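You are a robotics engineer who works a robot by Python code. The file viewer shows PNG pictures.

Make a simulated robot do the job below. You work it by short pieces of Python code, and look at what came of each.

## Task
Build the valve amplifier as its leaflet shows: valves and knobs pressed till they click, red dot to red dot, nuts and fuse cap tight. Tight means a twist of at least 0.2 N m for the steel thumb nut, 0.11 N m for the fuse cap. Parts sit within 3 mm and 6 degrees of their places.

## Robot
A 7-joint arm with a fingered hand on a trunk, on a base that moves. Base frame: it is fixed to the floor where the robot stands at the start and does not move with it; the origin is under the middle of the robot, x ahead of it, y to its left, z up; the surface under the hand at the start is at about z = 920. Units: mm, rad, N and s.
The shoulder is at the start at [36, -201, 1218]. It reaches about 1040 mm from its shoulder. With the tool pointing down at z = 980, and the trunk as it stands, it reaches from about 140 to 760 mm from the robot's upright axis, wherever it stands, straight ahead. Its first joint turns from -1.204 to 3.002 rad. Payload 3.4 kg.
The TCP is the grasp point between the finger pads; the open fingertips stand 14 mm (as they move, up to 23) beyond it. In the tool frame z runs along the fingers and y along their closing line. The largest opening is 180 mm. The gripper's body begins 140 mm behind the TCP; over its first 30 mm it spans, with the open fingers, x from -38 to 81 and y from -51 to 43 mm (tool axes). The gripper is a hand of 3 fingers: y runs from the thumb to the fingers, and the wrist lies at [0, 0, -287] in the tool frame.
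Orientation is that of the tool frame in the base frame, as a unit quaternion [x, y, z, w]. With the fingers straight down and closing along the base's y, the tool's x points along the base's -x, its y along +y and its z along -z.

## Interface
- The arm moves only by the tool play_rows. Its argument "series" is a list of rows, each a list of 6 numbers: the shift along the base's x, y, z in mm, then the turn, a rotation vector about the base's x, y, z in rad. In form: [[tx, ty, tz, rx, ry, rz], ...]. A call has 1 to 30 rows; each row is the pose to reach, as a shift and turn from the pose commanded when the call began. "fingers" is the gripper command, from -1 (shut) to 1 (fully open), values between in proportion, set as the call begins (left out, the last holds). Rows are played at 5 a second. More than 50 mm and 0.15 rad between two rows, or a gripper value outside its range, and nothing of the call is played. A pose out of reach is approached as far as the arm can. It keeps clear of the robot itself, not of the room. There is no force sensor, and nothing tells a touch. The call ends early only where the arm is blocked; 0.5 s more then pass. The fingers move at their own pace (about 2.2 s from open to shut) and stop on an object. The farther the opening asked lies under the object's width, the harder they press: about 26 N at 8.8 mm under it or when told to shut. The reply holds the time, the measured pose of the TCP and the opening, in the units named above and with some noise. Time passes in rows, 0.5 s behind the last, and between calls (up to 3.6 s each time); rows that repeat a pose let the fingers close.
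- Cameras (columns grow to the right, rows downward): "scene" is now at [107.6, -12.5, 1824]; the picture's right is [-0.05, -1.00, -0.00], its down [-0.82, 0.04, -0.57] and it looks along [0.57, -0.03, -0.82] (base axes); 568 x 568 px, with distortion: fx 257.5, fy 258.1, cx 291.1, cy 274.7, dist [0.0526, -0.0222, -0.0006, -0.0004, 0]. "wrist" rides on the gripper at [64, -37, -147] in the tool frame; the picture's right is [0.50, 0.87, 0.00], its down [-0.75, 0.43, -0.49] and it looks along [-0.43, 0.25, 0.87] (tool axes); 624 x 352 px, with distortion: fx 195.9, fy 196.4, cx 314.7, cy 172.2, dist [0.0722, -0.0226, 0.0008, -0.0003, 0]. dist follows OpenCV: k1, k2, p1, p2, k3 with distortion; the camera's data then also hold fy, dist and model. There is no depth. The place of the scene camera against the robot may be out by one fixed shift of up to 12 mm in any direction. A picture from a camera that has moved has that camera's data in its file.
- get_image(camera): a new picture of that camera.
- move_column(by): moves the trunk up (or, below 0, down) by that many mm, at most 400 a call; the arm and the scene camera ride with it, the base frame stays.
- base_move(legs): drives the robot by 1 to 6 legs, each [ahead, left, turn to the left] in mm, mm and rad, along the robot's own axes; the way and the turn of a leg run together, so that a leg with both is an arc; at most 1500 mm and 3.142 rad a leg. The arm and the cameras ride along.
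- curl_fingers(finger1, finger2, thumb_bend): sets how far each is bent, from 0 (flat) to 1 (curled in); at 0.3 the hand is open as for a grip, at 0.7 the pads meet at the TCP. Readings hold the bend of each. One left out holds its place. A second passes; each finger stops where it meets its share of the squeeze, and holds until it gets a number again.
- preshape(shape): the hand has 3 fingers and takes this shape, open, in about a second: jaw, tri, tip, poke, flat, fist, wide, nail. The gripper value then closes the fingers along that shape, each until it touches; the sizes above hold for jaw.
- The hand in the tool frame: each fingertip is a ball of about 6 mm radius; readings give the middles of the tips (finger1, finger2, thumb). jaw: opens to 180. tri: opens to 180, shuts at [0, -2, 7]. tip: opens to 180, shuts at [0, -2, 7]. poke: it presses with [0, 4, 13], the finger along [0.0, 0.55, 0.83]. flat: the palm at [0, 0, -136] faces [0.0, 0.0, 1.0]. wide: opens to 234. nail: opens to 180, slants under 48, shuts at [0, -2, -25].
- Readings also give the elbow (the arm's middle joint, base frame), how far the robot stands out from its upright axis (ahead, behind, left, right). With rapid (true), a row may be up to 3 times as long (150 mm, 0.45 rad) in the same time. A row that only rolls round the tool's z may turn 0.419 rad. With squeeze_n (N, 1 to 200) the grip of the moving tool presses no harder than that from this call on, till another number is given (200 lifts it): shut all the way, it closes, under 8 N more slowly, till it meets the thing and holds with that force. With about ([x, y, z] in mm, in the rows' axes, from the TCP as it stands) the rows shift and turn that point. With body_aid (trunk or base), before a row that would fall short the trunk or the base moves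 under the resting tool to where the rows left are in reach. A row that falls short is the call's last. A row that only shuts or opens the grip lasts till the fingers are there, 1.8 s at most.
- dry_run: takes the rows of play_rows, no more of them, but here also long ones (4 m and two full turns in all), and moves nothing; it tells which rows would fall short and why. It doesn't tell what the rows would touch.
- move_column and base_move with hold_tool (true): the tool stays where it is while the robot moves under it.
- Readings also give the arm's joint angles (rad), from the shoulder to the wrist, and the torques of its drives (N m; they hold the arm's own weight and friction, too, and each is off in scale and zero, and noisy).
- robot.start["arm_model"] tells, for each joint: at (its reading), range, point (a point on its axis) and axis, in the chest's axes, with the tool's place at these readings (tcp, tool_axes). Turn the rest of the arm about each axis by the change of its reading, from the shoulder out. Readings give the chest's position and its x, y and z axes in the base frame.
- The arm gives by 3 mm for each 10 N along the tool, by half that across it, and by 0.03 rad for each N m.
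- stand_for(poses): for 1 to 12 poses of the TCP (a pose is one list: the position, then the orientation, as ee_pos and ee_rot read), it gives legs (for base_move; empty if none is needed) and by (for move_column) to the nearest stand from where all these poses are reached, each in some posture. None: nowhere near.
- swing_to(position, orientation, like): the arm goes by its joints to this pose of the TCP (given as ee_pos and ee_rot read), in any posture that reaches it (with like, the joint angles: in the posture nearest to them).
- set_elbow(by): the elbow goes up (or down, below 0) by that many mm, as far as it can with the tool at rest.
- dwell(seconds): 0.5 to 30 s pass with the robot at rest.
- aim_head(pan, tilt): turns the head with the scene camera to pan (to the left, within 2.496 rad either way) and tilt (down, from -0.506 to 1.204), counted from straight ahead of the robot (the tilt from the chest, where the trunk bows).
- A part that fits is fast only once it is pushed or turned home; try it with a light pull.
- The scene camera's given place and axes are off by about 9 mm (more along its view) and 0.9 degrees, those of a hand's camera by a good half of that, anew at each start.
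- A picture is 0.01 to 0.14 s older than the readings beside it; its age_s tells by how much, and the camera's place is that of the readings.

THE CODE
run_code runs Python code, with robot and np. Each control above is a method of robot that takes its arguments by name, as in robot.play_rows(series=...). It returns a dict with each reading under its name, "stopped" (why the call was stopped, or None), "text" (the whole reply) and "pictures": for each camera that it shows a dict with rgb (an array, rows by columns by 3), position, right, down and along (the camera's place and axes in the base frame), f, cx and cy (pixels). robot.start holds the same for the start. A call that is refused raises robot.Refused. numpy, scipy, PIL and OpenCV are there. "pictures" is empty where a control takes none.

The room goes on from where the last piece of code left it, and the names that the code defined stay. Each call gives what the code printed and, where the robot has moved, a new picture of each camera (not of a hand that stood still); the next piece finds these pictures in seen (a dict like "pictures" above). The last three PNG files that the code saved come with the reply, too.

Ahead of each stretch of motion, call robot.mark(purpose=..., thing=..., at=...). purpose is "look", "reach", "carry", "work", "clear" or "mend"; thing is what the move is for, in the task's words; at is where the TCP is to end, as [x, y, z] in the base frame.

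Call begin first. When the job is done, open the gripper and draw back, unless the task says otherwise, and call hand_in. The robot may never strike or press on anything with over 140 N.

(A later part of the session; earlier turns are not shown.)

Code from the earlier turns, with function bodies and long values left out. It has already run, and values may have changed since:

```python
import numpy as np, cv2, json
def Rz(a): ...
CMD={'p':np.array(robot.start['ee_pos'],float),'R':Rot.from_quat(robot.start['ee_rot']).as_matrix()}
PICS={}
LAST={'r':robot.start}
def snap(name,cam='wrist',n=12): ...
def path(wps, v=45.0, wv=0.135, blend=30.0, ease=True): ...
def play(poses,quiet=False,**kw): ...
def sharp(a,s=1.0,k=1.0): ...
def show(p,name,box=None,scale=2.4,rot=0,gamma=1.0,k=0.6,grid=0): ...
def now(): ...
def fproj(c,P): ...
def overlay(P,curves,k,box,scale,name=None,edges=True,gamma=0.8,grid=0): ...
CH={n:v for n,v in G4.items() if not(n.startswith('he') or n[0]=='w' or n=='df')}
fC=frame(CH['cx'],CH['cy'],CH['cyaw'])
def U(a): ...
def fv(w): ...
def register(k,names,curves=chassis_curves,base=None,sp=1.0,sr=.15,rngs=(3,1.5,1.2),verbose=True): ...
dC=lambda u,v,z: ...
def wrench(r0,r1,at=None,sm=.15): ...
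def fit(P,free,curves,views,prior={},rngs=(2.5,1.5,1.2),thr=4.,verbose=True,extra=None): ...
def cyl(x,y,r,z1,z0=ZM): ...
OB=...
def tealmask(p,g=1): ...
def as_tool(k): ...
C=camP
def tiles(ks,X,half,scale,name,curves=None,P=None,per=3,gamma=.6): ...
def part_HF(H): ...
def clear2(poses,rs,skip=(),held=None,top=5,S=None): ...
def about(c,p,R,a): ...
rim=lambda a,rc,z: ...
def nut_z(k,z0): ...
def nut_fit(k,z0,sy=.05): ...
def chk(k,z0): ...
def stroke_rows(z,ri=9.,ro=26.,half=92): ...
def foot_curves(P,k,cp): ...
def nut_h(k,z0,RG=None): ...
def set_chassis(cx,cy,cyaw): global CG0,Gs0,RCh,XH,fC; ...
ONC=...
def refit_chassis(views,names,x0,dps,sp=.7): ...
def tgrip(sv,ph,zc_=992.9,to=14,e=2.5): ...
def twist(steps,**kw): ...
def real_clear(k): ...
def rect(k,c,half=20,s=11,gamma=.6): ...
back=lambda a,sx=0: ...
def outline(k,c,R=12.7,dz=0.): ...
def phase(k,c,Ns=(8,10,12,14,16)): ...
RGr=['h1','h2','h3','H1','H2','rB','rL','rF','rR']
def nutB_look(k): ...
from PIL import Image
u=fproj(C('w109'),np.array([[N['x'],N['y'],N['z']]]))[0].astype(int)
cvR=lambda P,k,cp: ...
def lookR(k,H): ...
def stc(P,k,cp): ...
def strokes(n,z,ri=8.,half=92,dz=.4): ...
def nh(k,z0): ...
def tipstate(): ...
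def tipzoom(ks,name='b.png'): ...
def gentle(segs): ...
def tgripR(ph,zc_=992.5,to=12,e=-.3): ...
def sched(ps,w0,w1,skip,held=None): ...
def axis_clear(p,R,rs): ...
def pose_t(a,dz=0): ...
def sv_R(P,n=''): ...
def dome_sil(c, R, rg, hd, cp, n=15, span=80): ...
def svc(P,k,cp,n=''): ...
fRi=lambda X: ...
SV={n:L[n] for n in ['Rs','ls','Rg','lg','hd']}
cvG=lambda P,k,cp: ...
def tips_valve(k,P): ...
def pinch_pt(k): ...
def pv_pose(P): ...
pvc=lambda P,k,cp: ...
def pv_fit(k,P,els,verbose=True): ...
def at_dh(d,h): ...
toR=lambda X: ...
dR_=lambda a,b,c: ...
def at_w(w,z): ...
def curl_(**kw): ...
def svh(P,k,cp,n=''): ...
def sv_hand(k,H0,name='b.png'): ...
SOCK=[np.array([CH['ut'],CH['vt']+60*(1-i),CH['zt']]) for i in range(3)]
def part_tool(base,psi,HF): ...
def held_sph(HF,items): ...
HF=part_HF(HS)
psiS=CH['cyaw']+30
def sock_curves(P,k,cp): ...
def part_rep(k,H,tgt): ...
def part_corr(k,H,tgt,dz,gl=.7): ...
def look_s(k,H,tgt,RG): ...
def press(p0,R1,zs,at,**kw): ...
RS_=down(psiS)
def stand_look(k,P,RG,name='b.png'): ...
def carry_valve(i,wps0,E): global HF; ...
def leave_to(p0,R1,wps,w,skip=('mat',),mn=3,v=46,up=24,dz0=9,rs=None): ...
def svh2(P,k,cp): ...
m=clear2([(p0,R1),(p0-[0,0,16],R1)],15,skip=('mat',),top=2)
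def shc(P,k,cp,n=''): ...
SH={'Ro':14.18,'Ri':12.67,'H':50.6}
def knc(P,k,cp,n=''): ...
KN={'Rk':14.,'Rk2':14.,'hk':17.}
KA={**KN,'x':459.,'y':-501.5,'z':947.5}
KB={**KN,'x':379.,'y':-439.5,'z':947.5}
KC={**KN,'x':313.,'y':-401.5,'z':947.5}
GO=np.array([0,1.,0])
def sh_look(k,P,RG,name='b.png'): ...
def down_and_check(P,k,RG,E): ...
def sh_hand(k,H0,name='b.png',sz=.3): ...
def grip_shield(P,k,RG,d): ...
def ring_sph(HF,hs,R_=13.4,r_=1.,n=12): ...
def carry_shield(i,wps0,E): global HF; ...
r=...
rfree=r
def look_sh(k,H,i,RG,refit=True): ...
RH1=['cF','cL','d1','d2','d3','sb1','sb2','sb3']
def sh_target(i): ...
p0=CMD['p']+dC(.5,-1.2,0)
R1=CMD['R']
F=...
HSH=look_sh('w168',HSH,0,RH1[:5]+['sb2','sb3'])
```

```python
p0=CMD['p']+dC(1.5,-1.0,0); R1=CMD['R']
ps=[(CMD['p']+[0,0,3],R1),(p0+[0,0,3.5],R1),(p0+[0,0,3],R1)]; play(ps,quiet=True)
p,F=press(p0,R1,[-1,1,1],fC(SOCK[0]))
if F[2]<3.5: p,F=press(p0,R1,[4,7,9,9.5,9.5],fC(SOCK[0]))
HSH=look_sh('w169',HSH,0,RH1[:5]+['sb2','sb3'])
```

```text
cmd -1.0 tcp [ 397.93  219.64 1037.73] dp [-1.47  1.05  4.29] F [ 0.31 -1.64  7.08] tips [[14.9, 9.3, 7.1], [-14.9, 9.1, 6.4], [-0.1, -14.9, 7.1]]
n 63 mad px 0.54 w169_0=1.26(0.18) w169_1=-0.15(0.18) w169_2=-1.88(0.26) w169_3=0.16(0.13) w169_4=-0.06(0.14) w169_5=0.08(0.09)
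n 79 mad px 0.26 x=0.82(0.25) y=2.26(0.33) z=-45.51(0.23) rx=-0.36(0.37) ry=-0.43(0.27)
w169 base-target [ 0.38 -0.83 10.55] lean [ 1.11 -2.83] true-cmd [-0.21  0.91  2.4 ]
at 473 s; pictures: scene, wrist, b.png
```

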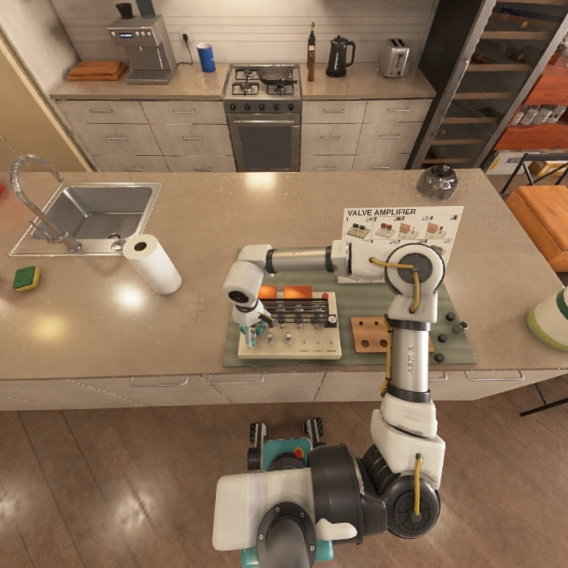

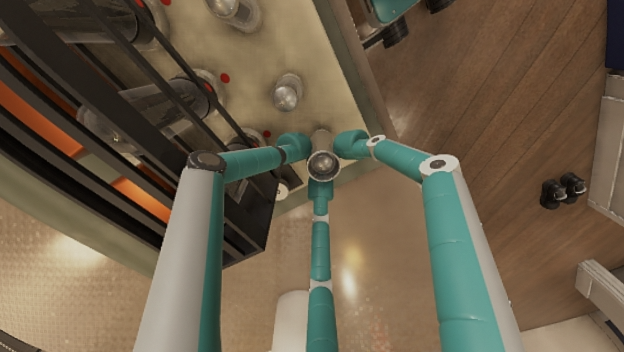

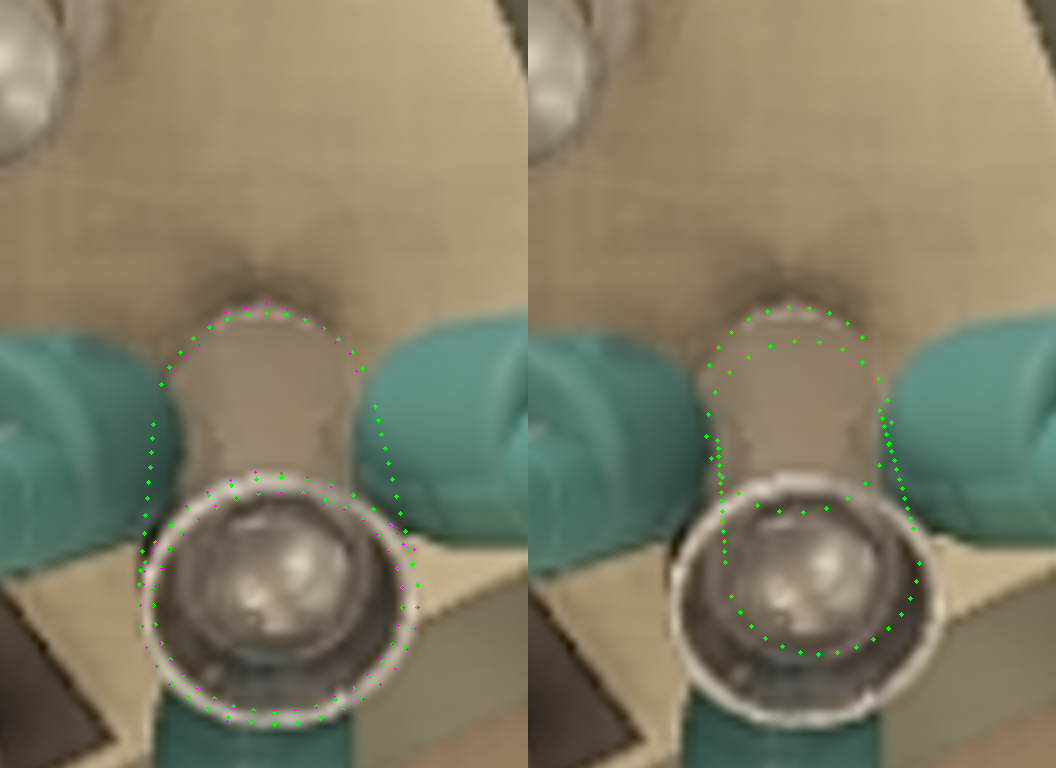

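```python
def leaf_rect(k,y0,y1,s0,s1,sc=7):
    # leaflet plane: bottom edge x=lx, leaning back by lt, yaw ly
    ys=np.arange(y0,y1,-1/sc); ss=np.arange(s1,s0,-1/sc); Y,S=np.meshgrid(ys,ss); t=np.radians(CH['lt'])
    X=np.stack([S*np.sin(t),Y+320,S*np.cos(t)],-1)@Rz(CH['ly']).T+[CH['lx'],-320,930]
    uv=fproj(C(k),X.reshape(-1,3)).reshape(*Y.shape,2).astype(np.float32); a=cv2.remap(sharp(PICS[k]['f32'],1.,.6),uv[...,0],uv[...,1],cv2.INTER_CUBIC)
    return np.ascontiguousarray(np.clip(a,0,255).astype(np.uint8))
a=leaf_rect('w151',-215,-335,0,110); b=leaf_rect('w106',-320,-440,0,110)
Image.fromarray(np.hstack([a,b])).save('a.png')
tl=[show(PICS[k],None,(u[0]-24,u[1]-44,u[0]+16,u[1]-12),14,gamma=1.2,k=.8) for k in ('w167','w168','w169')]
Image.fromarray(np.hstack(tl)).save('b.png')
```

```text
at 473 s; pictures: a.png, b.png
```

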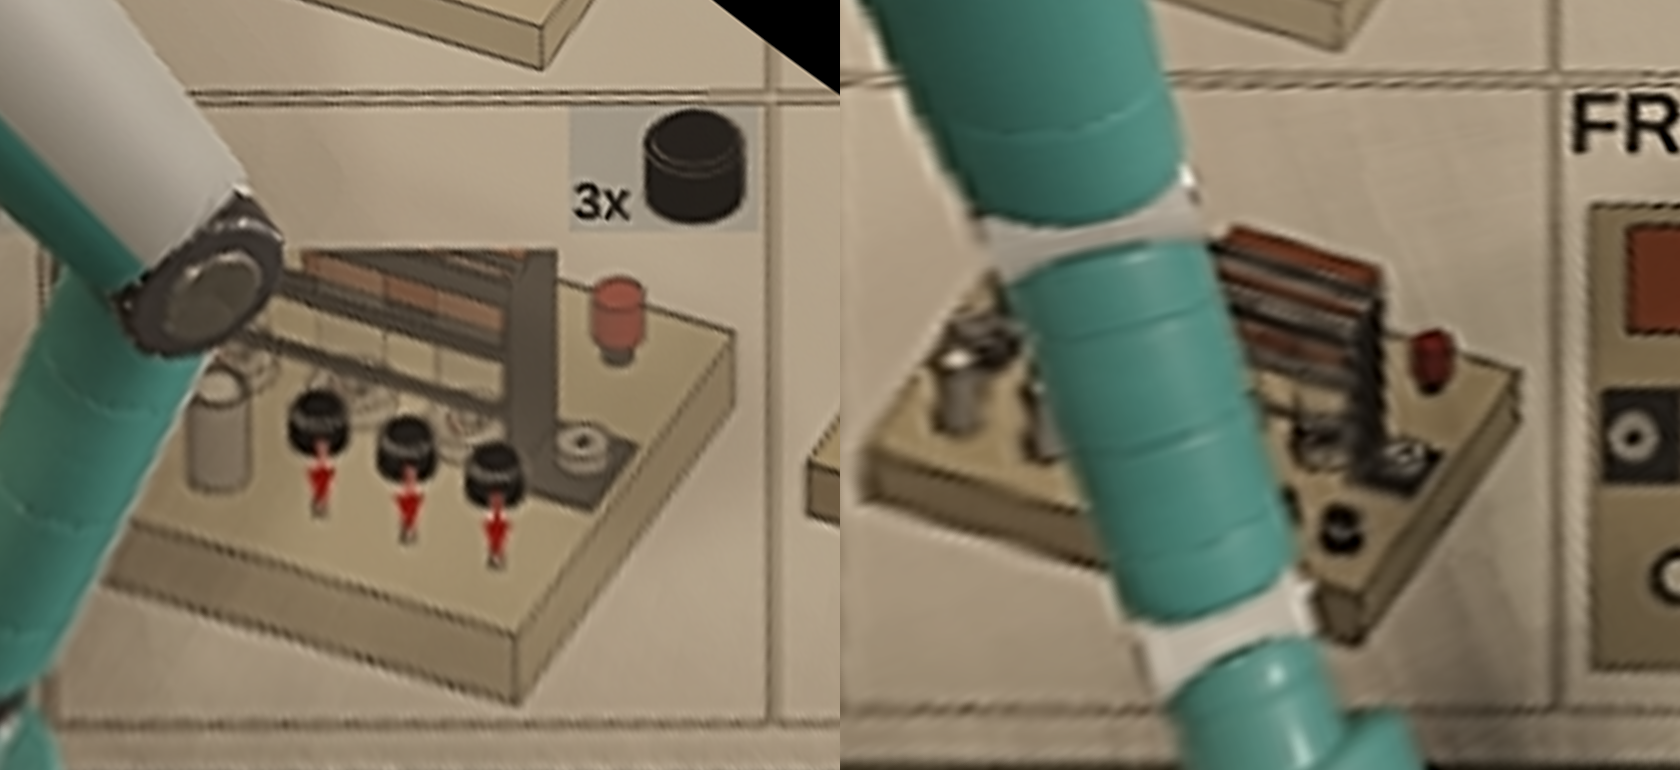

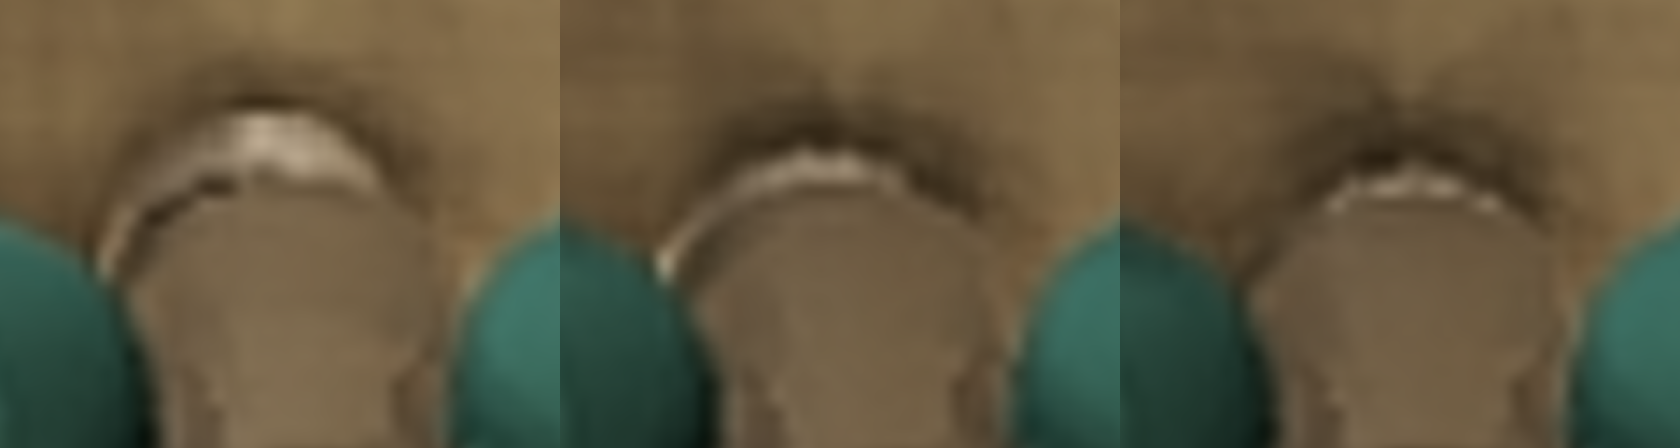

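```python
robot.mark(purpose='work',thing='shield',at=list(map(float,CMD['p']-[0,0,8])))
pc=CMD['p'].copy(); R1=CMD['R']; cc=pc+R1@HF[0]
ps=[]
for a,(du,dv),dz in [(2,(-.2,1.0),1.0),(4,(-1.1,.4),1.0),(1,(-.6,-.7),.8),(-2,(.6,-.5),.5),(-4,(.7,.6),0),(-1,(-.2,.6),-.5),(0,(-.2,.4),-1),(0,(-.2,.4),-1)]:
    p,R=about(cc,pc,R1,a); ps.append((p+dC(du,dv,dz),R))
m=clear2(ps,17,skip=('mat',),top=2); assert m>2
r=play(ps); print(wrench(rfree,r,fC(SOCK[0]))[0])
HSH=look_sh('w170',{**HSH,'rx':-2.2,'y':1.1,'z':-45.8},0,RH1[:5]+['sb2','sb3'])
```

```text
clear [('sv1', (-4.0, 2)), ('cage', (1.7, 1))]
Traceback (most recent call last):
  File "code300", line 6, in <module>
    m=clear2(ps,17,skip=('mat',),top=2); assert m>2
                                                ^^^
AssertionError
at 473 s; pictures: none, as the robot has not moved
```

```python
ps=[]
for a,(du,dv),dz in [(-2,(-.2,1.0),1.0),(-4,(-1.1,.4),1.0),(-6,(-.6,-.7),.8),(-3,(.6,-.5),.5),(0,(.5,.6),0),(-2,(-.2,.6),-.5),(-3,(-.2,.4),-1),(-3,(-.2,.4),-1)]:
    p,R=about(cc,pc,R1,a); ps.append((p+dC(du,dv,dz),R))
m=clear2(ps,17,skip=('mat','sv1'),top=2); assert m>2
r=play(ps); print(wrench(rfree,r,fC(SOCK[0]))[0])
HSH=look_sh('w170',{**HSH,'rx':-2.2,'y':1.1,'z':-45.8},0,RH1[:5]+['sb2','sb3'])
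```

```text
clear [('cage', (3.9, 4)), ('sv2', (9.8, 2))]
t 474.7 stop None tcp [ 399.    220.71 1033.59] dp [-0.08  1.76  1.15] drot [0.12 0.08 0.04] w 23.6 bend [0.65, 0.65, 0.65]
   tips [[15.2, 9.1, 5.7], [-15.2, 9.9, 7.0], [-0.1, -14.9, 7.1]] q [2.15, 0.257, -1.953, 1.756, -1.052, 1.237, 2.487] tau [20.47, 0.64, 8.88, -3.58, 0.95, 0.39, -0.13] roll [1.047, -5.585]
[ 0.92  1.64 -1.05  0.05  0.01 -0.06]
n 71 mad px 0.69 w170_0=0.29(0.17) w170_1=-1.27(0.17) w170_2=-1.42(0.26) w170_3=-0.04(0.11) w170_4=0.00(0.14) w170_5=-0.11(0.07)
n 77 mad px 0.22 x=1.08(0.23) y=2.93(0.26) z=-45.79(0.23) rx=0.55(0.29) ry=-0.40(0.25)
w170 base-target [ 0.47 -0.37  6.6 ] lean [ 1.64 -3.3 ] true-cmd [ 0.22  0.5  -0.27]
at 475 s; pictures: scene, wrist, b.png
```

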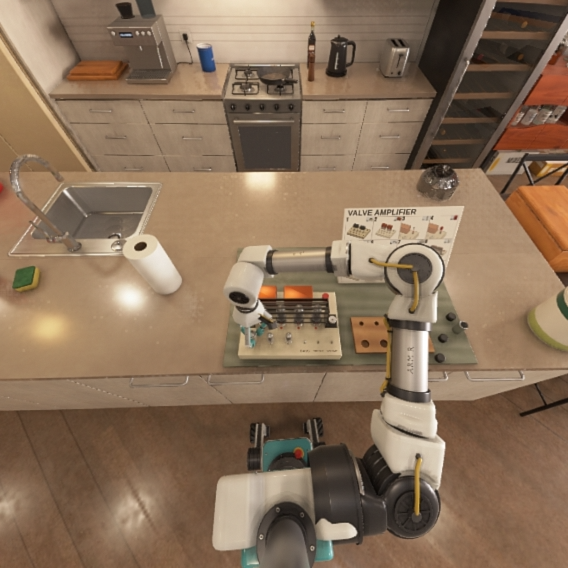

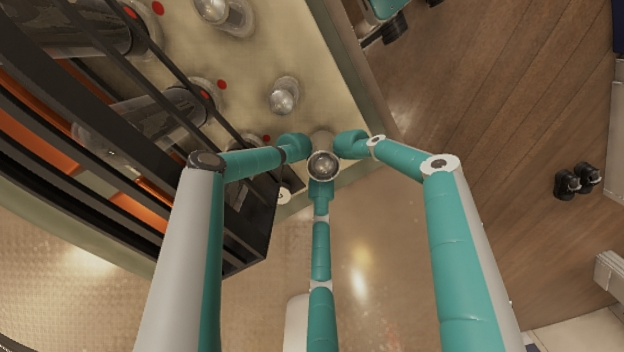

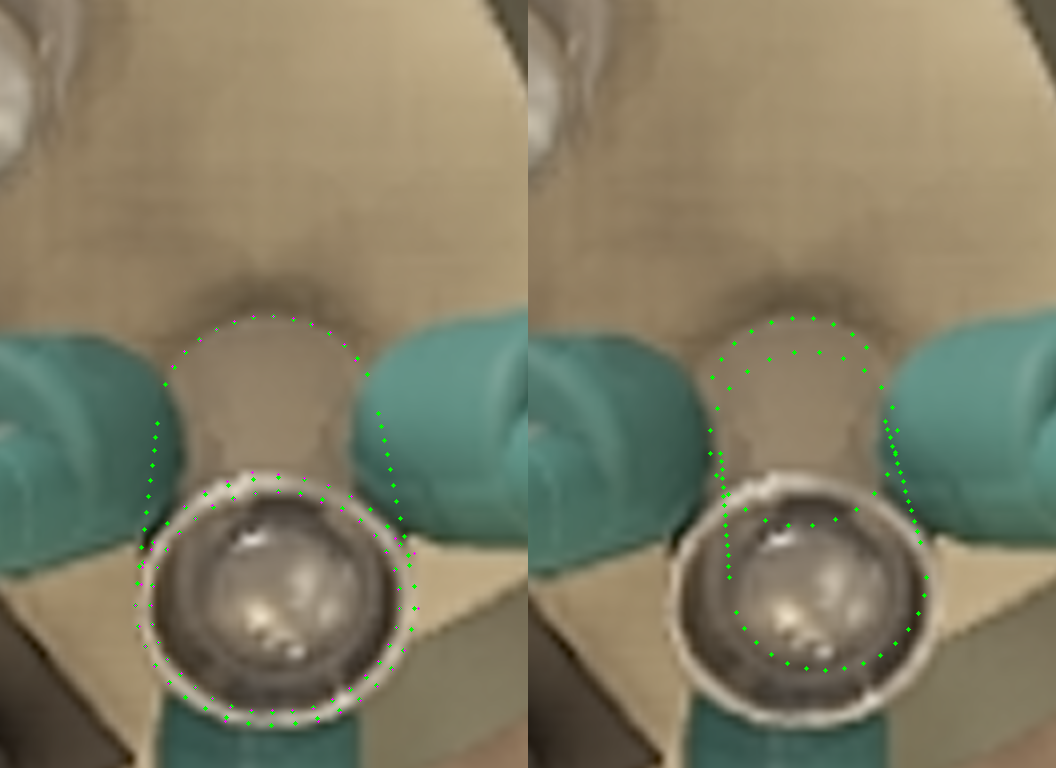

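```python
p0=CMD['p']+dC(-.3,.8,0); R1=CMD['R']
p,F=press(p0,R1,[2.5,5,7.5,8.5,8.5],fC(SOCK[0]))
HSH=look_sh('w171',HSH,0,RH1[:5]+['sb2','sb3'])
for i in (1,2):
    Pv={**SV,**dict(zip('xyz',fC([SOCK[i][0],SOCK[i][1],980.]))),'rx':0.,'ry':0.}
    cv=lambda P,k,cp:{n:v for n,v in svc(P,k,cp).items() if n[:2] in('gs','do')}
    q=fit(Pv,['rx','ry'],cv,['w166','w167','w168','w170','w171'],rngs=(3,2,1.2))
Pv={**SV,**dict(zip('xyz',fC([SOCK[0][0],SOCK[0][1],980.]))),'rx':0.,'ry':0.}
q=fit(Pv,['rx','ry'],cv,['w153','w154','w155','w159','w160','w162'],rngs=(3,2,1.2))
tiles(['w153','w155','w160'],fC([-72,125,1010])[None],30,8,'a.png',curves=cv,P=q,gamma=.8)
```

```text
cmd -8.5 tcp [ 397.93  220.16 1026.98] dp [-0.9   0.4   3.04] F [-0.28  0.75  3.18] tips [[15.3, 8.8, 7.3], [-15.2, 9.9, 7.0], [-0.4, -14.8, 6.1]]
n 75 mad px 0.69 w171_0=1.97(0.15) w171_1=0.74(0.16) w171_2=-1.35(0.24) w171_3=0.01(0.11) w171_4=-0.05(0.14) w171_5=-0.02(0.07)
n 80 mad px 0.20 x=0.60(0.24) y=3.10(0.27) z=-45.67(0.23) rx=-0.08(0.30) ry=0.48(0.26)
w171 base-target [0.47 1.05 0.19] lean [ 2.16 -2.34] true-cmd [1.07 1.13 1.69]
n 214 mad px 0.67 rx=1.33(0.06) ry=-0.91(0.09)
n 80 mad px 0.55 rx=-0.68(0.14) ry=-0.15(0.11)
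n 213 mad px 0.55 rx=3.40(0.23) ry=2.27(0.10)
at 476 s; pictures: scene, wrist, b.png, a.png
```

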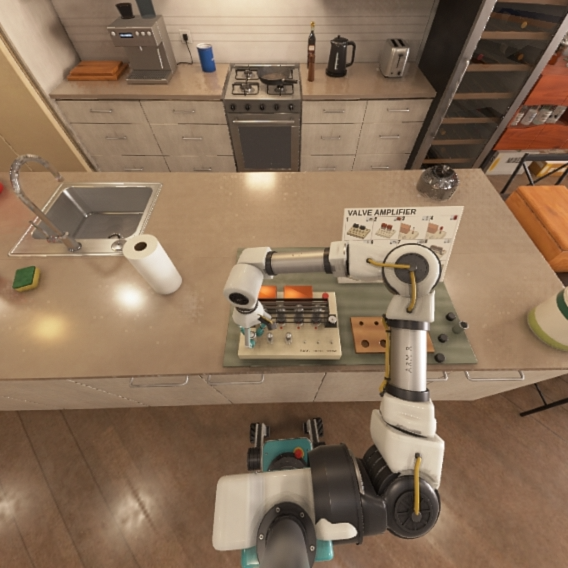

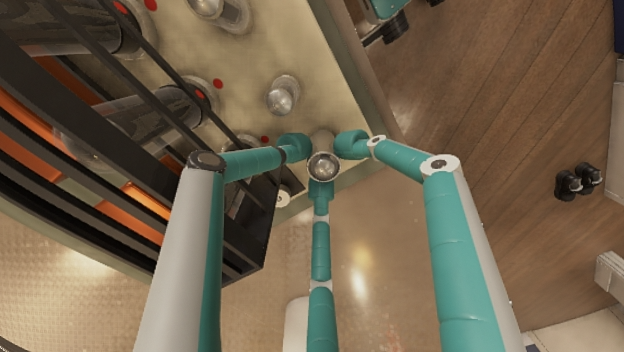

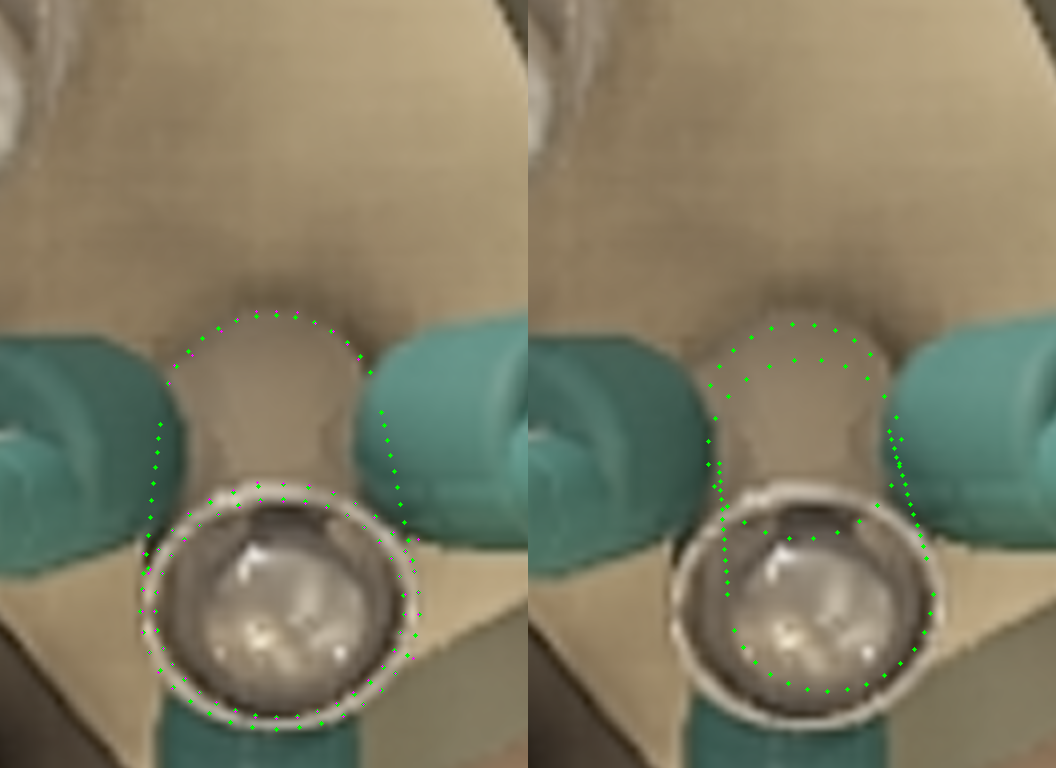

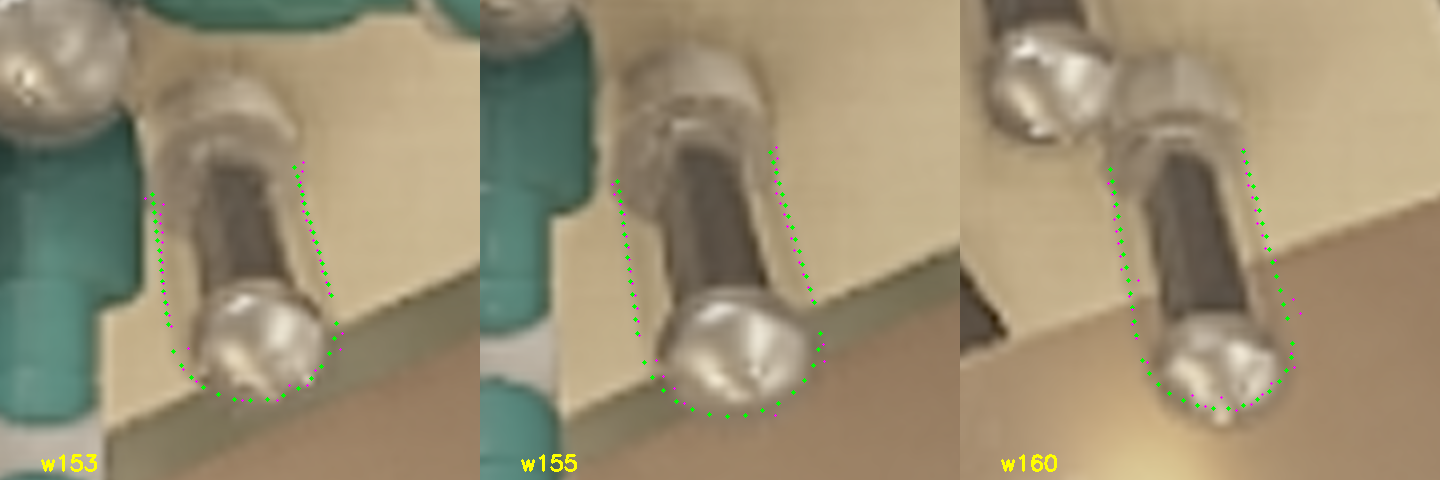

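```python
def getc(P,k,cp):
    R=sv_R(P); b=np.array([P['x'],P['y'],P['z']]); v=R.T@(cp-b); az=np.degrees(np.arctan2(v[1],v[0]))
    return {'get':(dome_sil(b+R[:,2]*P['hc'],R,P['Rc'],2.2,cp,n=28,span=170),{'thr':3})}
for k in ['w171','w170']: PICS[k].pop('mask',None)
for i,views in ((0,['w153','w154','w155','w159','w160','w162','w171']),(1,['w159','w160','w162','w166','w167','w168','w171']),(2,['w166','w167','w168','w171'])):
    Pv={**SV,**dict(zip('xyz',fC([SOCK[i][0],SOCK[i][1],980.]))),'rx':2.*(i==0),'ry':2.*(i==0),'Rc':8.5,'hc':50.5}
    q=fit(Pv,['rx','ry','Rc'],getc,views,rngs=(2.5,2,1.2))
    tiles(views[:1]+views[-3:],fC([*SOCK[i][:2],1028])[None],20,9,'abc'[i]+'.png',curves=getc,P=q,gamma=.9,per=4)
```

```text
n 156 mad px 0.84 rx=0.93(0.07) ry=2.95(0.06) Rc=7.75(0.04)
n 167 mad px 0.55 rx=0.66(0.04) ry=0.56(0.05) Rc=7.79(0.03)
n 46 mad px 0.51 rx=0.16(0.14) ry=0.44(0.10) Rc=8.39(0.12)
at 476 s; pictures: a.png, b.png, c.png
```

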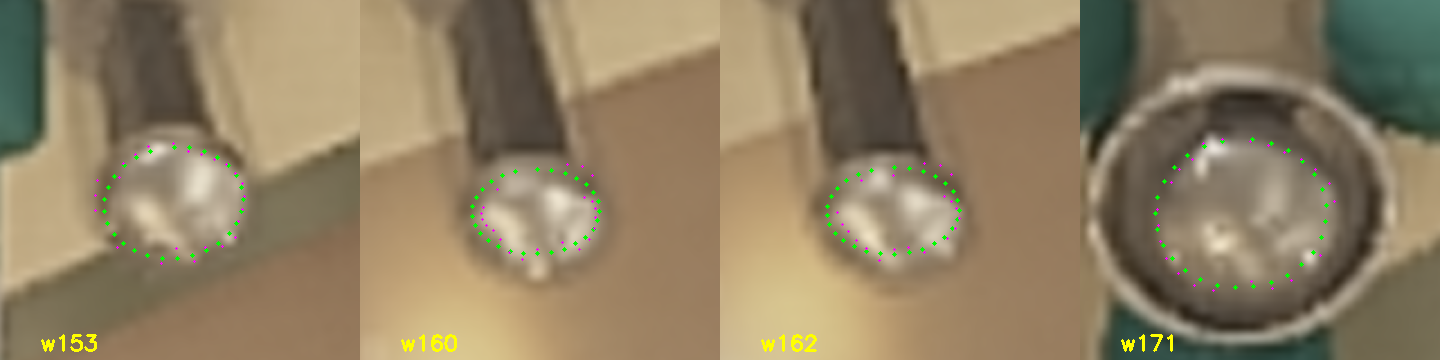

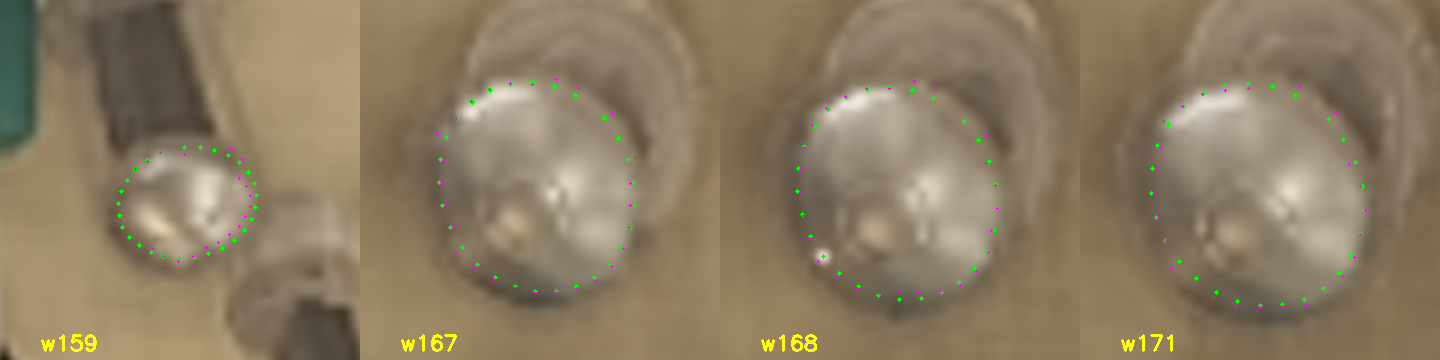

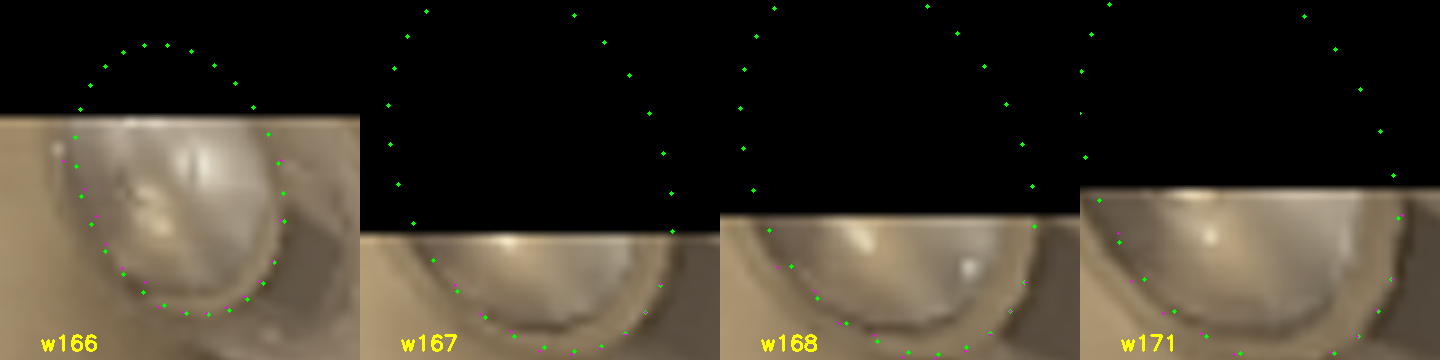

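```python
for k in ['w163','w164','w165']: PICS[k]['mask']=tealmask(PICS[k],2)
SB=fit({**SH,'x':408.,'y':-503.,'z':930.5},['x','y'],shc,['w163','w164','w165'],rngs=(8,5,3,1.5))
KV=['w156','w157','w163','w164','w165']
KB=fit(KB,['x','y','z','Rk','Rk2','hk'],knc,KV,rngs=(3,2,1.2))
KN={n:KB[n] for n in KN}
KA=fit({**KA,**KN,'z':KB['z']},['x','y'],knc,KV,rngs=(5,3,1.5)); KC=fit({**KC,**KN,'z':KB['z']},['x','y'],knc,KV,rngs=(4,3,1.5))
for n,K in zip('ABC',(KA,KB,KC)): OB['knob'+n]=cyl(K['x'],K['y'],14.2,948.5)
OB['shieldB']=cyl(SB['x'],SB['y'],14.3,981.2)
ONC['sh1']=(SOCK[0][0],SOCK[0][1],14.3,1031); OB['sh1']=cyl(*fC(SOCK[0])[:2],14.3,1031)
tS=np.array([SB['x'],SB['y'],930.5+40+7])-RS_@GO
robot.mark(purpose='reach',thing='shield',at=list(map(float,tS)))
p0=CMD['p'].copy()
def leave2(wps,w,skip=('mat',),mn=2,v=46,up=32,dz=(1.5,2.5,6)):
    p0,R1=CMD['p'].copy(),CMD['R']; ps0=[(p0+[0,0,z],R1) for z in dz]
    keep=dict(CMD); CMD['p']=ps0[-1][0]
    ps=path([(p0+[0,0,up],wps[0][1])]+wps,v=v,blend=18); print(len(ps))
    m=clear2(ps,w/2+6,skip=skip,top=5); CMD.update(keep); assert m>mn
    return play(ps0+ps+[ps[-1]],fingers=fv(w),squeeze_n=15)
r=leave2([(fC([-88,70,1066]),RS_),(fC([-88,-185,1060]),RS_),(tS+[-10,60,52],RS_),(tS+[0,-1,22],RS_)],40,skip=('mat','sh1'))
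SB=sh_look('w172',SB,RGr)
```

```text
n 310 mad px 0.44 x=407.66(0.02) y=-502.88(0.02)
n 178 mad px 0.21 x=379.11(0.08) y=-439.64(0.07) z=948.17(0.16) Rk=13.54(0.08) Rk2=13.70(0.07) hk=18.05(0.22)
n 160 mad px 0.24 x=456.96(0.03) y=-500.65(0.03)
n 165 mad px 0.32 x=312.84(0.03) y=-401.82(0.04)
18
clear [('sv1', (4.9, 0)), ('cage', (6.1, 0)), ('sv2', (8.8, 1)), ('shieldB', (9.4, 17)), ('sv3', (14.4, 4))]
t 481.7 stop None tcp [ 408.38 -504.41 1000.52] dp [0.29 0.37 1.02] drot [-0.07 -0.12 -0.13] w 40.2 bend [0.61, 0.61, 0.61]
   tips [[22.6, 12.6, 6.0], [-22.1, 13.4, 7.4], [-0.7, -26.4, 6.6]] q [2.231, 1.566, -2.009, 1.346, -1.613, 1.738, 0.895] tau [10.16, -14.51, 10.5, 0.72, 0.83, -0.07, 0.01] roll [2.094, -3.84]
n 95 mad px 0.12 w172_0=-1.79(0.44) w172_1=-0.88(0.43) w172_2=-0.67(0.64) w172_3=-0.01(0.08) w172_4=0.03(0.10) w172_5=0.08(0.07)
n 104 mad px 0.34 x=408.24(0.05) y=-503.07(0.05)
tips in valve frame (x,y,axial) [[-27.5, -0.8, 63.3], [12.3, 19.5, 61.9], [10.6, -25.6, 62.8]] r [27.49 23.08 27.74] z [993.8  992.44 993.3 ]
part-tcp [1.65 2.22] want [-0.44  0.9 ] true-cmd [-1.5  -0.51  0.35]
at 482 s; pictures: scene, wrist, b.png
```

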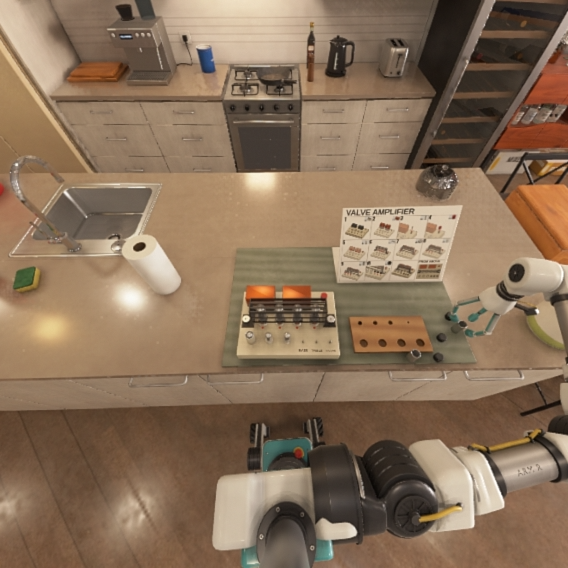

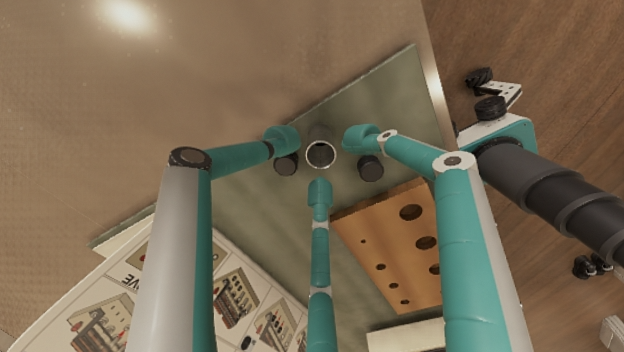

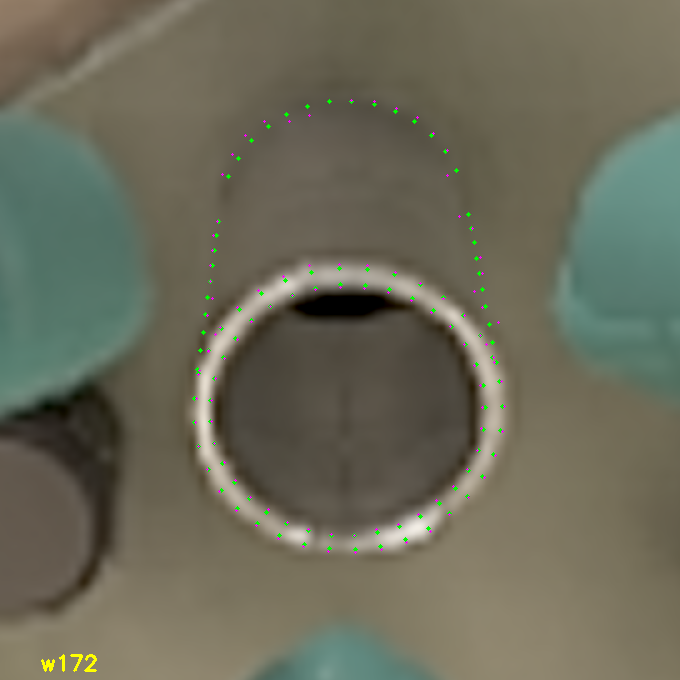

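```python
GO=np.array([0,2.2,0])
SB,d=down_and_check(SB,'w173',RGr,np.array([-1.,-.2,0.])); print(d); assert np.hypot(*d)<3.5
HSH=grip_shield(SB,'w174',RGr,d)
assert abs(HSH['rx'])<6 and abs(HSH['ry'])<6 and 21<LAST['r']['width']<28
OB.pop('shieldB',None)
r=carry_shield(1,lambda RH:[(CMD['p']+[0,3,40],CMD['R']),(fC([-60,-350,1075]),RH),(fC([-88,-170,1100]),RH)],np.array([1.,1.5,0.])); rfree=r
RH2=['cF','cL','d1','d2','d3','d4','sb2','sb3']
HSH=look_sh('w175',HSH,1,RH2)
```

```text
t 482.9 stop None tcp [ 411.42 -502.85  976.67] dp [ 1.21  1.99 -0.83] drot [-0.03 -0.   -0.18] w 40.2 bend [0.61, 0.61, 0.61]
   tips [[22.6, 12.6, 6.0], [-22.1, 13.4, 7.4], [-0.7, -26.4, 6.6]] q [2.187, 1.564, -2.026, 1.347, -1.599, 1.679, 0.902] tau [9.92, -12.66, 10.47, 0.63, 0.71, -0.21, -0.05] roll [2.094, -3.84]
n 84 mad px 0.15 w173_0=-1.19(0.42) w173_1=-0.45(0.49) w173_2=0.71(0.62) w173_3=-0.01(0.07) w173_4=0.00(0.11) w173_5=0.09(0.07)
n 102 mad px 0.29 x=407.99(0.04) y=-502.83(0.05)
tips in valve frame (x,y,axial) [[-23.6, 1.0, 40.9], [16.2, 21.3, 39.5], [14.4, -23.9, 40.3]] r [23.62 26.75 27.91] z [971.38 969.96 970.79]
part-tcp [-2.24  0.46] want [-0.97  1.98] true-cmd [ 0.02  1.55 -0.12]
[-1.27 -1.51]
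t 485.7 stop None tcp [ 411.25 -505.21  978.52] dp [1.93 0.69 1.02] drot [ 0.02 -0.14 -0.15] w 25.6 bend [0.64, 0.66, 0.65]
   tips [[16.6, 10.1, 7.7], [-13.5, 8.8, 5.3], [-0.1, -14.6, 6.2]] q [2.187, 1.566, -2.025, 1.347, -1.6, 1.681, 0.899] tau [10.27, -13.08, 10.59, 0.52, 0.8, -0.15, -0.08] roll [2.094, -3.84]
n 78 mad px 0.13 w174_0=-1.97(0.45) w174_1=0.50(0.57) w174_2=-0.05(0.72) w174_3=-0.16(0.08) w174_4=0.05(0.13) w174_5=0.07(0.07)
n 77 mad px 0.31 x=-0.09(0.31) y=3.12(0.29) z=-47.30(0.24) rx=-0.71(0.32) ry=-0.51(0.33)
20
clear [('sv2', (4.6, 17)), ('sv3', (14.5, 14)), ('cage', (16.1, 17)), ('knobA', (21.7, 0)), ('knobB', (25.7, 0))]
t 490.8 stop None tcp [ 395.43  162.66 1091.23] dp [0.51 2.   2.97] drot [ 0.08 -0.04 -0.25] w 23.6 bend [0.64, 0.65, 0.66]
   tips [[17.1, 11.1, 6.9], [-13.8, 10.1, 5.6], [0.5, -13.3, 6.4]] q [2.176, 0.398, -1.84, 1.805, -1.066, 1.426, 2.423] tau [19.43, -0.3, 8.85, -3.35, 0.7, -0.22, -0.1] roll [1.047, -5.585]
n 82 mad px 0.54 w175_0=0.38(0.29) w175_1=0.14(0.29) w175_2=-0.44(0.29) w175_3=0.01(0.11) w175_4=-0.05(0.14) w175_5=-0.07(0.07)
n 79 mad px 0.29 x=-0.18(0.23) y=2.71(0.28) z=-46.66(0.23) rx=-1.67(0.31) ry=-0.40(0.25)
w175 base-target [ 0.56  0.32 64.17] lean [-0.46  0.79] true-cmd [0.89 2.15 2.53]
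at 491 s; pictures: scene, wrist, c.png, b.png
```

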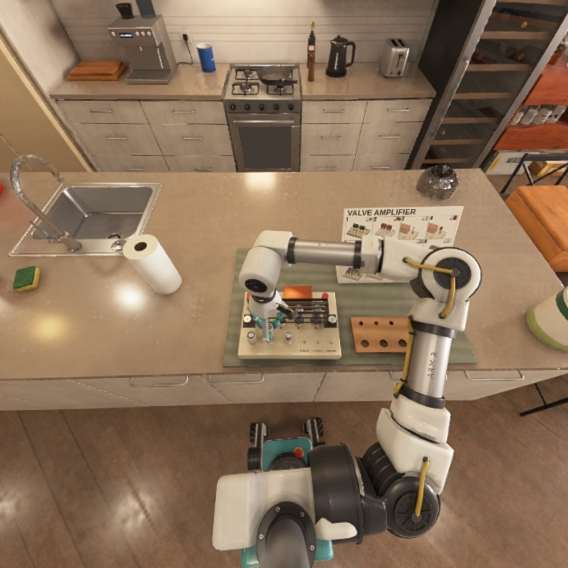

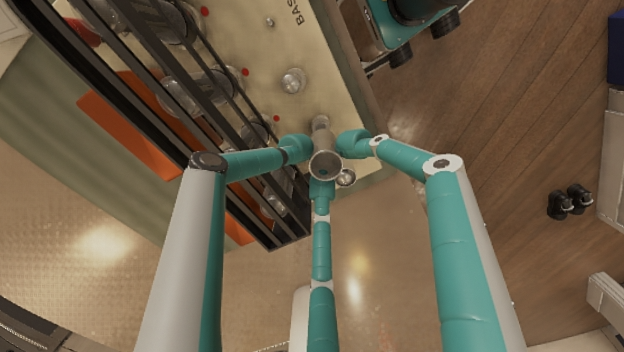

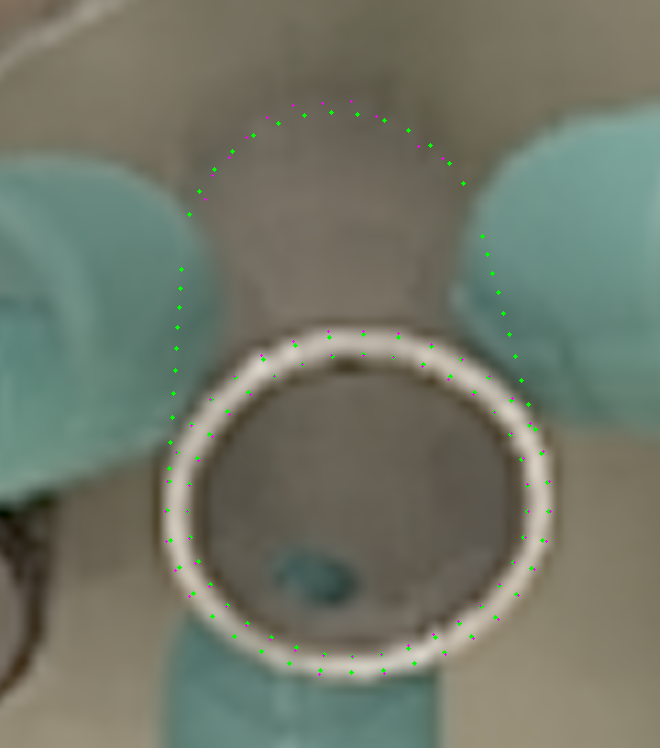

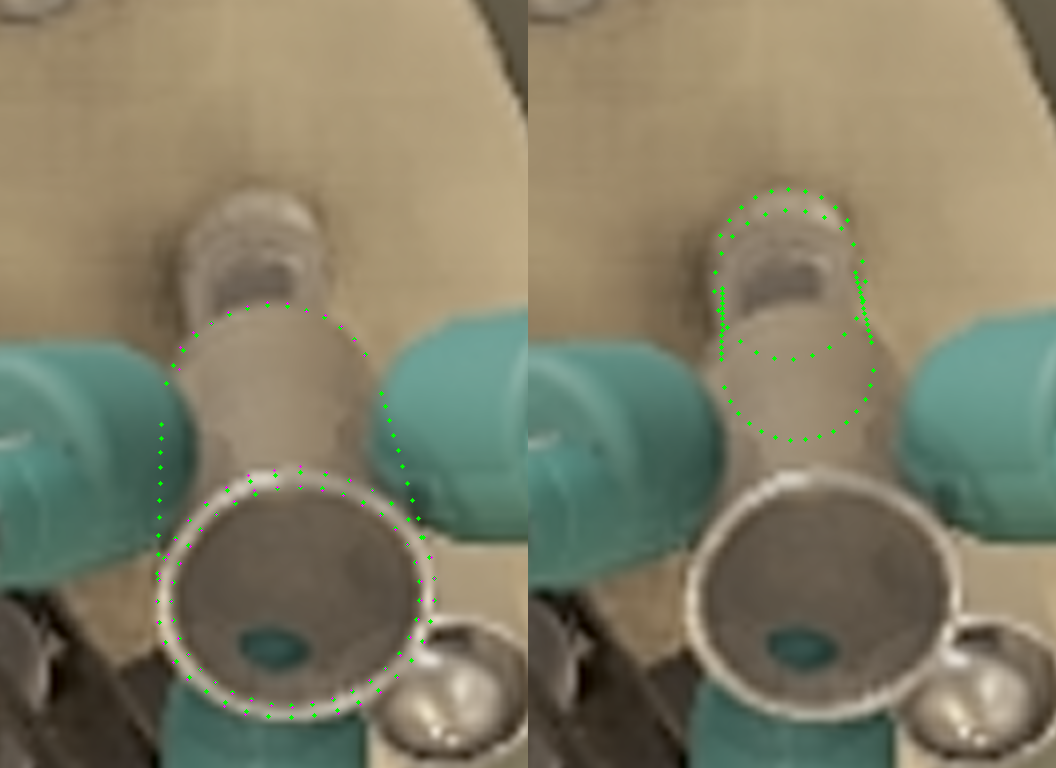

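```python
def slide_down(k0,i,h0,k1,RG):
    global HSH
    p0,R1=part_corr(k0,HSH,sh_target(i),h0,gl=.6); D=h0-15.3
    p,F=press(p0,R1,[1,4,9,15,20],fC([*SOCK[i][:2],1030])); assert abs(F[2])<4
    p,F=press(p0,R1,[D-22,D-14,D-7,D-2,D,D],fC([*SOCK[i][:2],1010]))
    HSH=look_sh(k1,HSH,i,RG)
slide_down('w175',1,64.2,'w176',RH2)
```

```text
w175 base-target [-0.14  0.42 64.17] lean [-0.46  0.79] true-cmd [0.89 2.15 2.53]
cmd -20.0 tcp [ 396.02  160.94 1068.76] dp [0.79 1.11 0.5 ] F [ 0.4   0.02 -1.1 ] tips [[16.4, 11.4, 6.0], [-13.8, 10.1, 5.6], [0.0, -13.7, 6.4]]
cmd -48.9 tcp [ 396.21  161.4  1040.49] dp [0.98 1.57 1.13] F [ 0.35  0.17 -1.35] tips [[16.4, 11.4, 6.0], [-13.8, 10.1, 5.6], [0.5, -13.5, 7.2]]
n 77 mad px 0.54 w176_0=0.70(0.17) w176_1=-0.12(0.18) w176_2=-1.12(0.23) w176_3=0.23(0.11) w176_4=0.01(0.13) w176_5=0.05(0.07)
n 78 mad px 0.30 x=-1.46(0.32) y=2.80(0.30) z=-46.00(0.23) rx=-0.79(0.33) ry=0.79(0.34)
w176 base-target [ 0.46 -1.08 13.47] lean [ 1.19 -0.15] true-cmd [1.68 1.45 0.01]
at 494 s; pictures: scene, wrist, b.png
```

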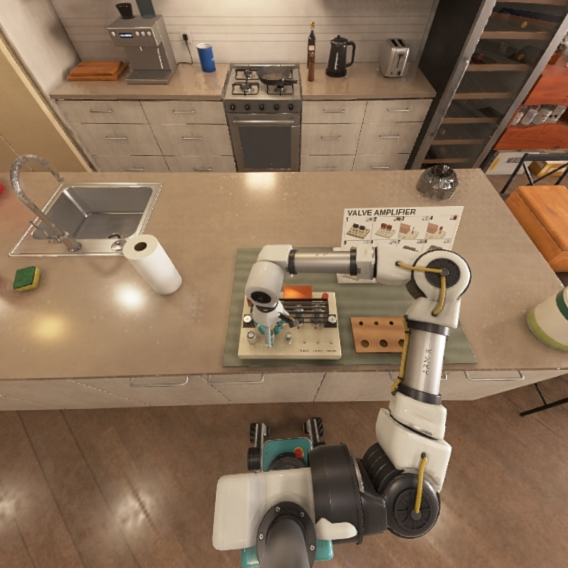

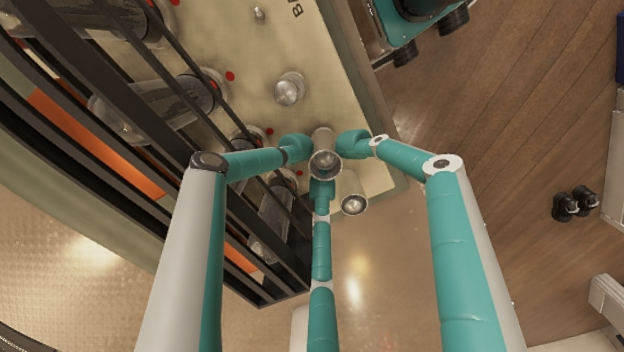

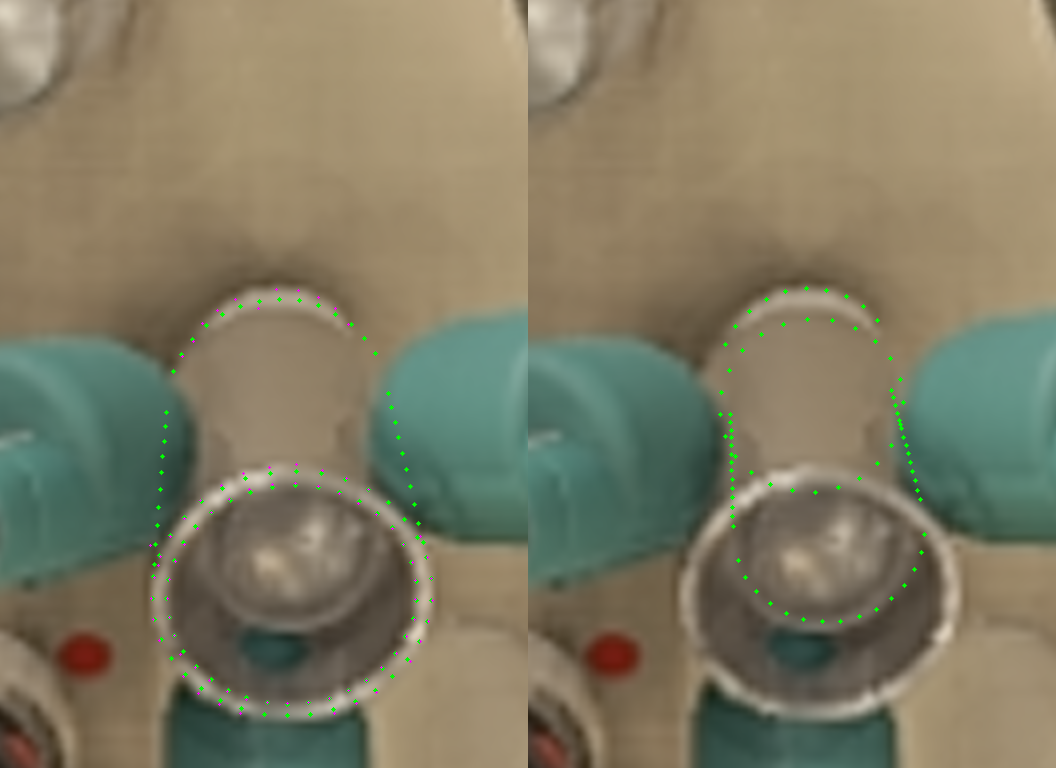

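```python
def seat_shield(i,d0,h,k,RG):
    global HSH
    robot.mark(purpose='work',thing='shield',at=list(map(float,CMD['p']-[0,0,h])))
    pc=CMD['p']+dC(*d0,0); R1=CMD['R']; cc=pc+R1@HF[0]; z0=h-12.2
    def P_(a,du,dv,dz): p,R=about(cc,pc,R1,a); return p+dC(du,dv,-z0-dz),R
    ps=[P_(0,0,0,-.5),P_(-1.5,0,0,1.5),P_(-3,0,0,3),P_(-3,0,0,3.5)]
    assert clear2(ps,17,skip=('mat','sv%d'%(i+1)),top=2)>2
    r=play(ps,quiet=True); F=wrench(rfree,r,fC(SOCK[i]))[0]; print('F',F[:3],'dp',now()[0]-CMD['p'])
    if F[2]>2.2:
        r=play([P_(-5,0,1.,3),P_(-7,-1.,.2,3),P_(-4,-.3,-.9,3.3),P_(-1,.8,-.4,3.5),P_(0,.5,.6,4),P_(-2,0,0,4.5),P_(-3,0,0,4.5)],quiet=True); F=wrench(rfree,r,fC(SOCK[i]))[0]; print('after circle F',F[:3],'dp',now()[0]-CMD['p'])
    if F[2]<3:
        r=play([P_(-3,0,0,z) for z in (7,10,13,14.2,14.2)],quiet=True); F=wrench(rfree,r,fC(SOCK[i]))[0]; print('down F',F[:3],'dp',now()[0]-CMD['p'])
    HSH=look_sh(k,HSH,i,RG)
seat_shield(1,(-.3,-.3),13.5,'w177',RH2[:6]+['sb3'])
```

```text
clear [('cage', (3.8, 3)), ('sv3', (13.3, 3))]
F [ 0.18 -0.87  2.92] dp [0.27 0.9  3.27]
after circle F [ 1.43  0.99 -0.6 ] dp [-0.26  1.59 -0.06]
down F [1.47 1.65 3.  ] dp [1.03 2.07 2.58]
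n 72 mad px 0.65 w177_0=-0.93(0.16) w177_1=0.18(0.17) w177_2=-0.69(0.20) w177_3=0.04(0.09) w177_4=0.01(0.14) w177_5=-0.07(0.07)
n 76 mad px 0.24 x=0.69(0.23) y=3.99(0.26) z=-45.54(0.23) rx=0.50(0.30) ry=-1.56(0.25)
w177 base-target [-0.29  1.17  0.31] lean [-0.11 -2.14] true-cmd [0.1  2.26 1.89]
at 498 s; pictures: scene, wrist, b.png
```

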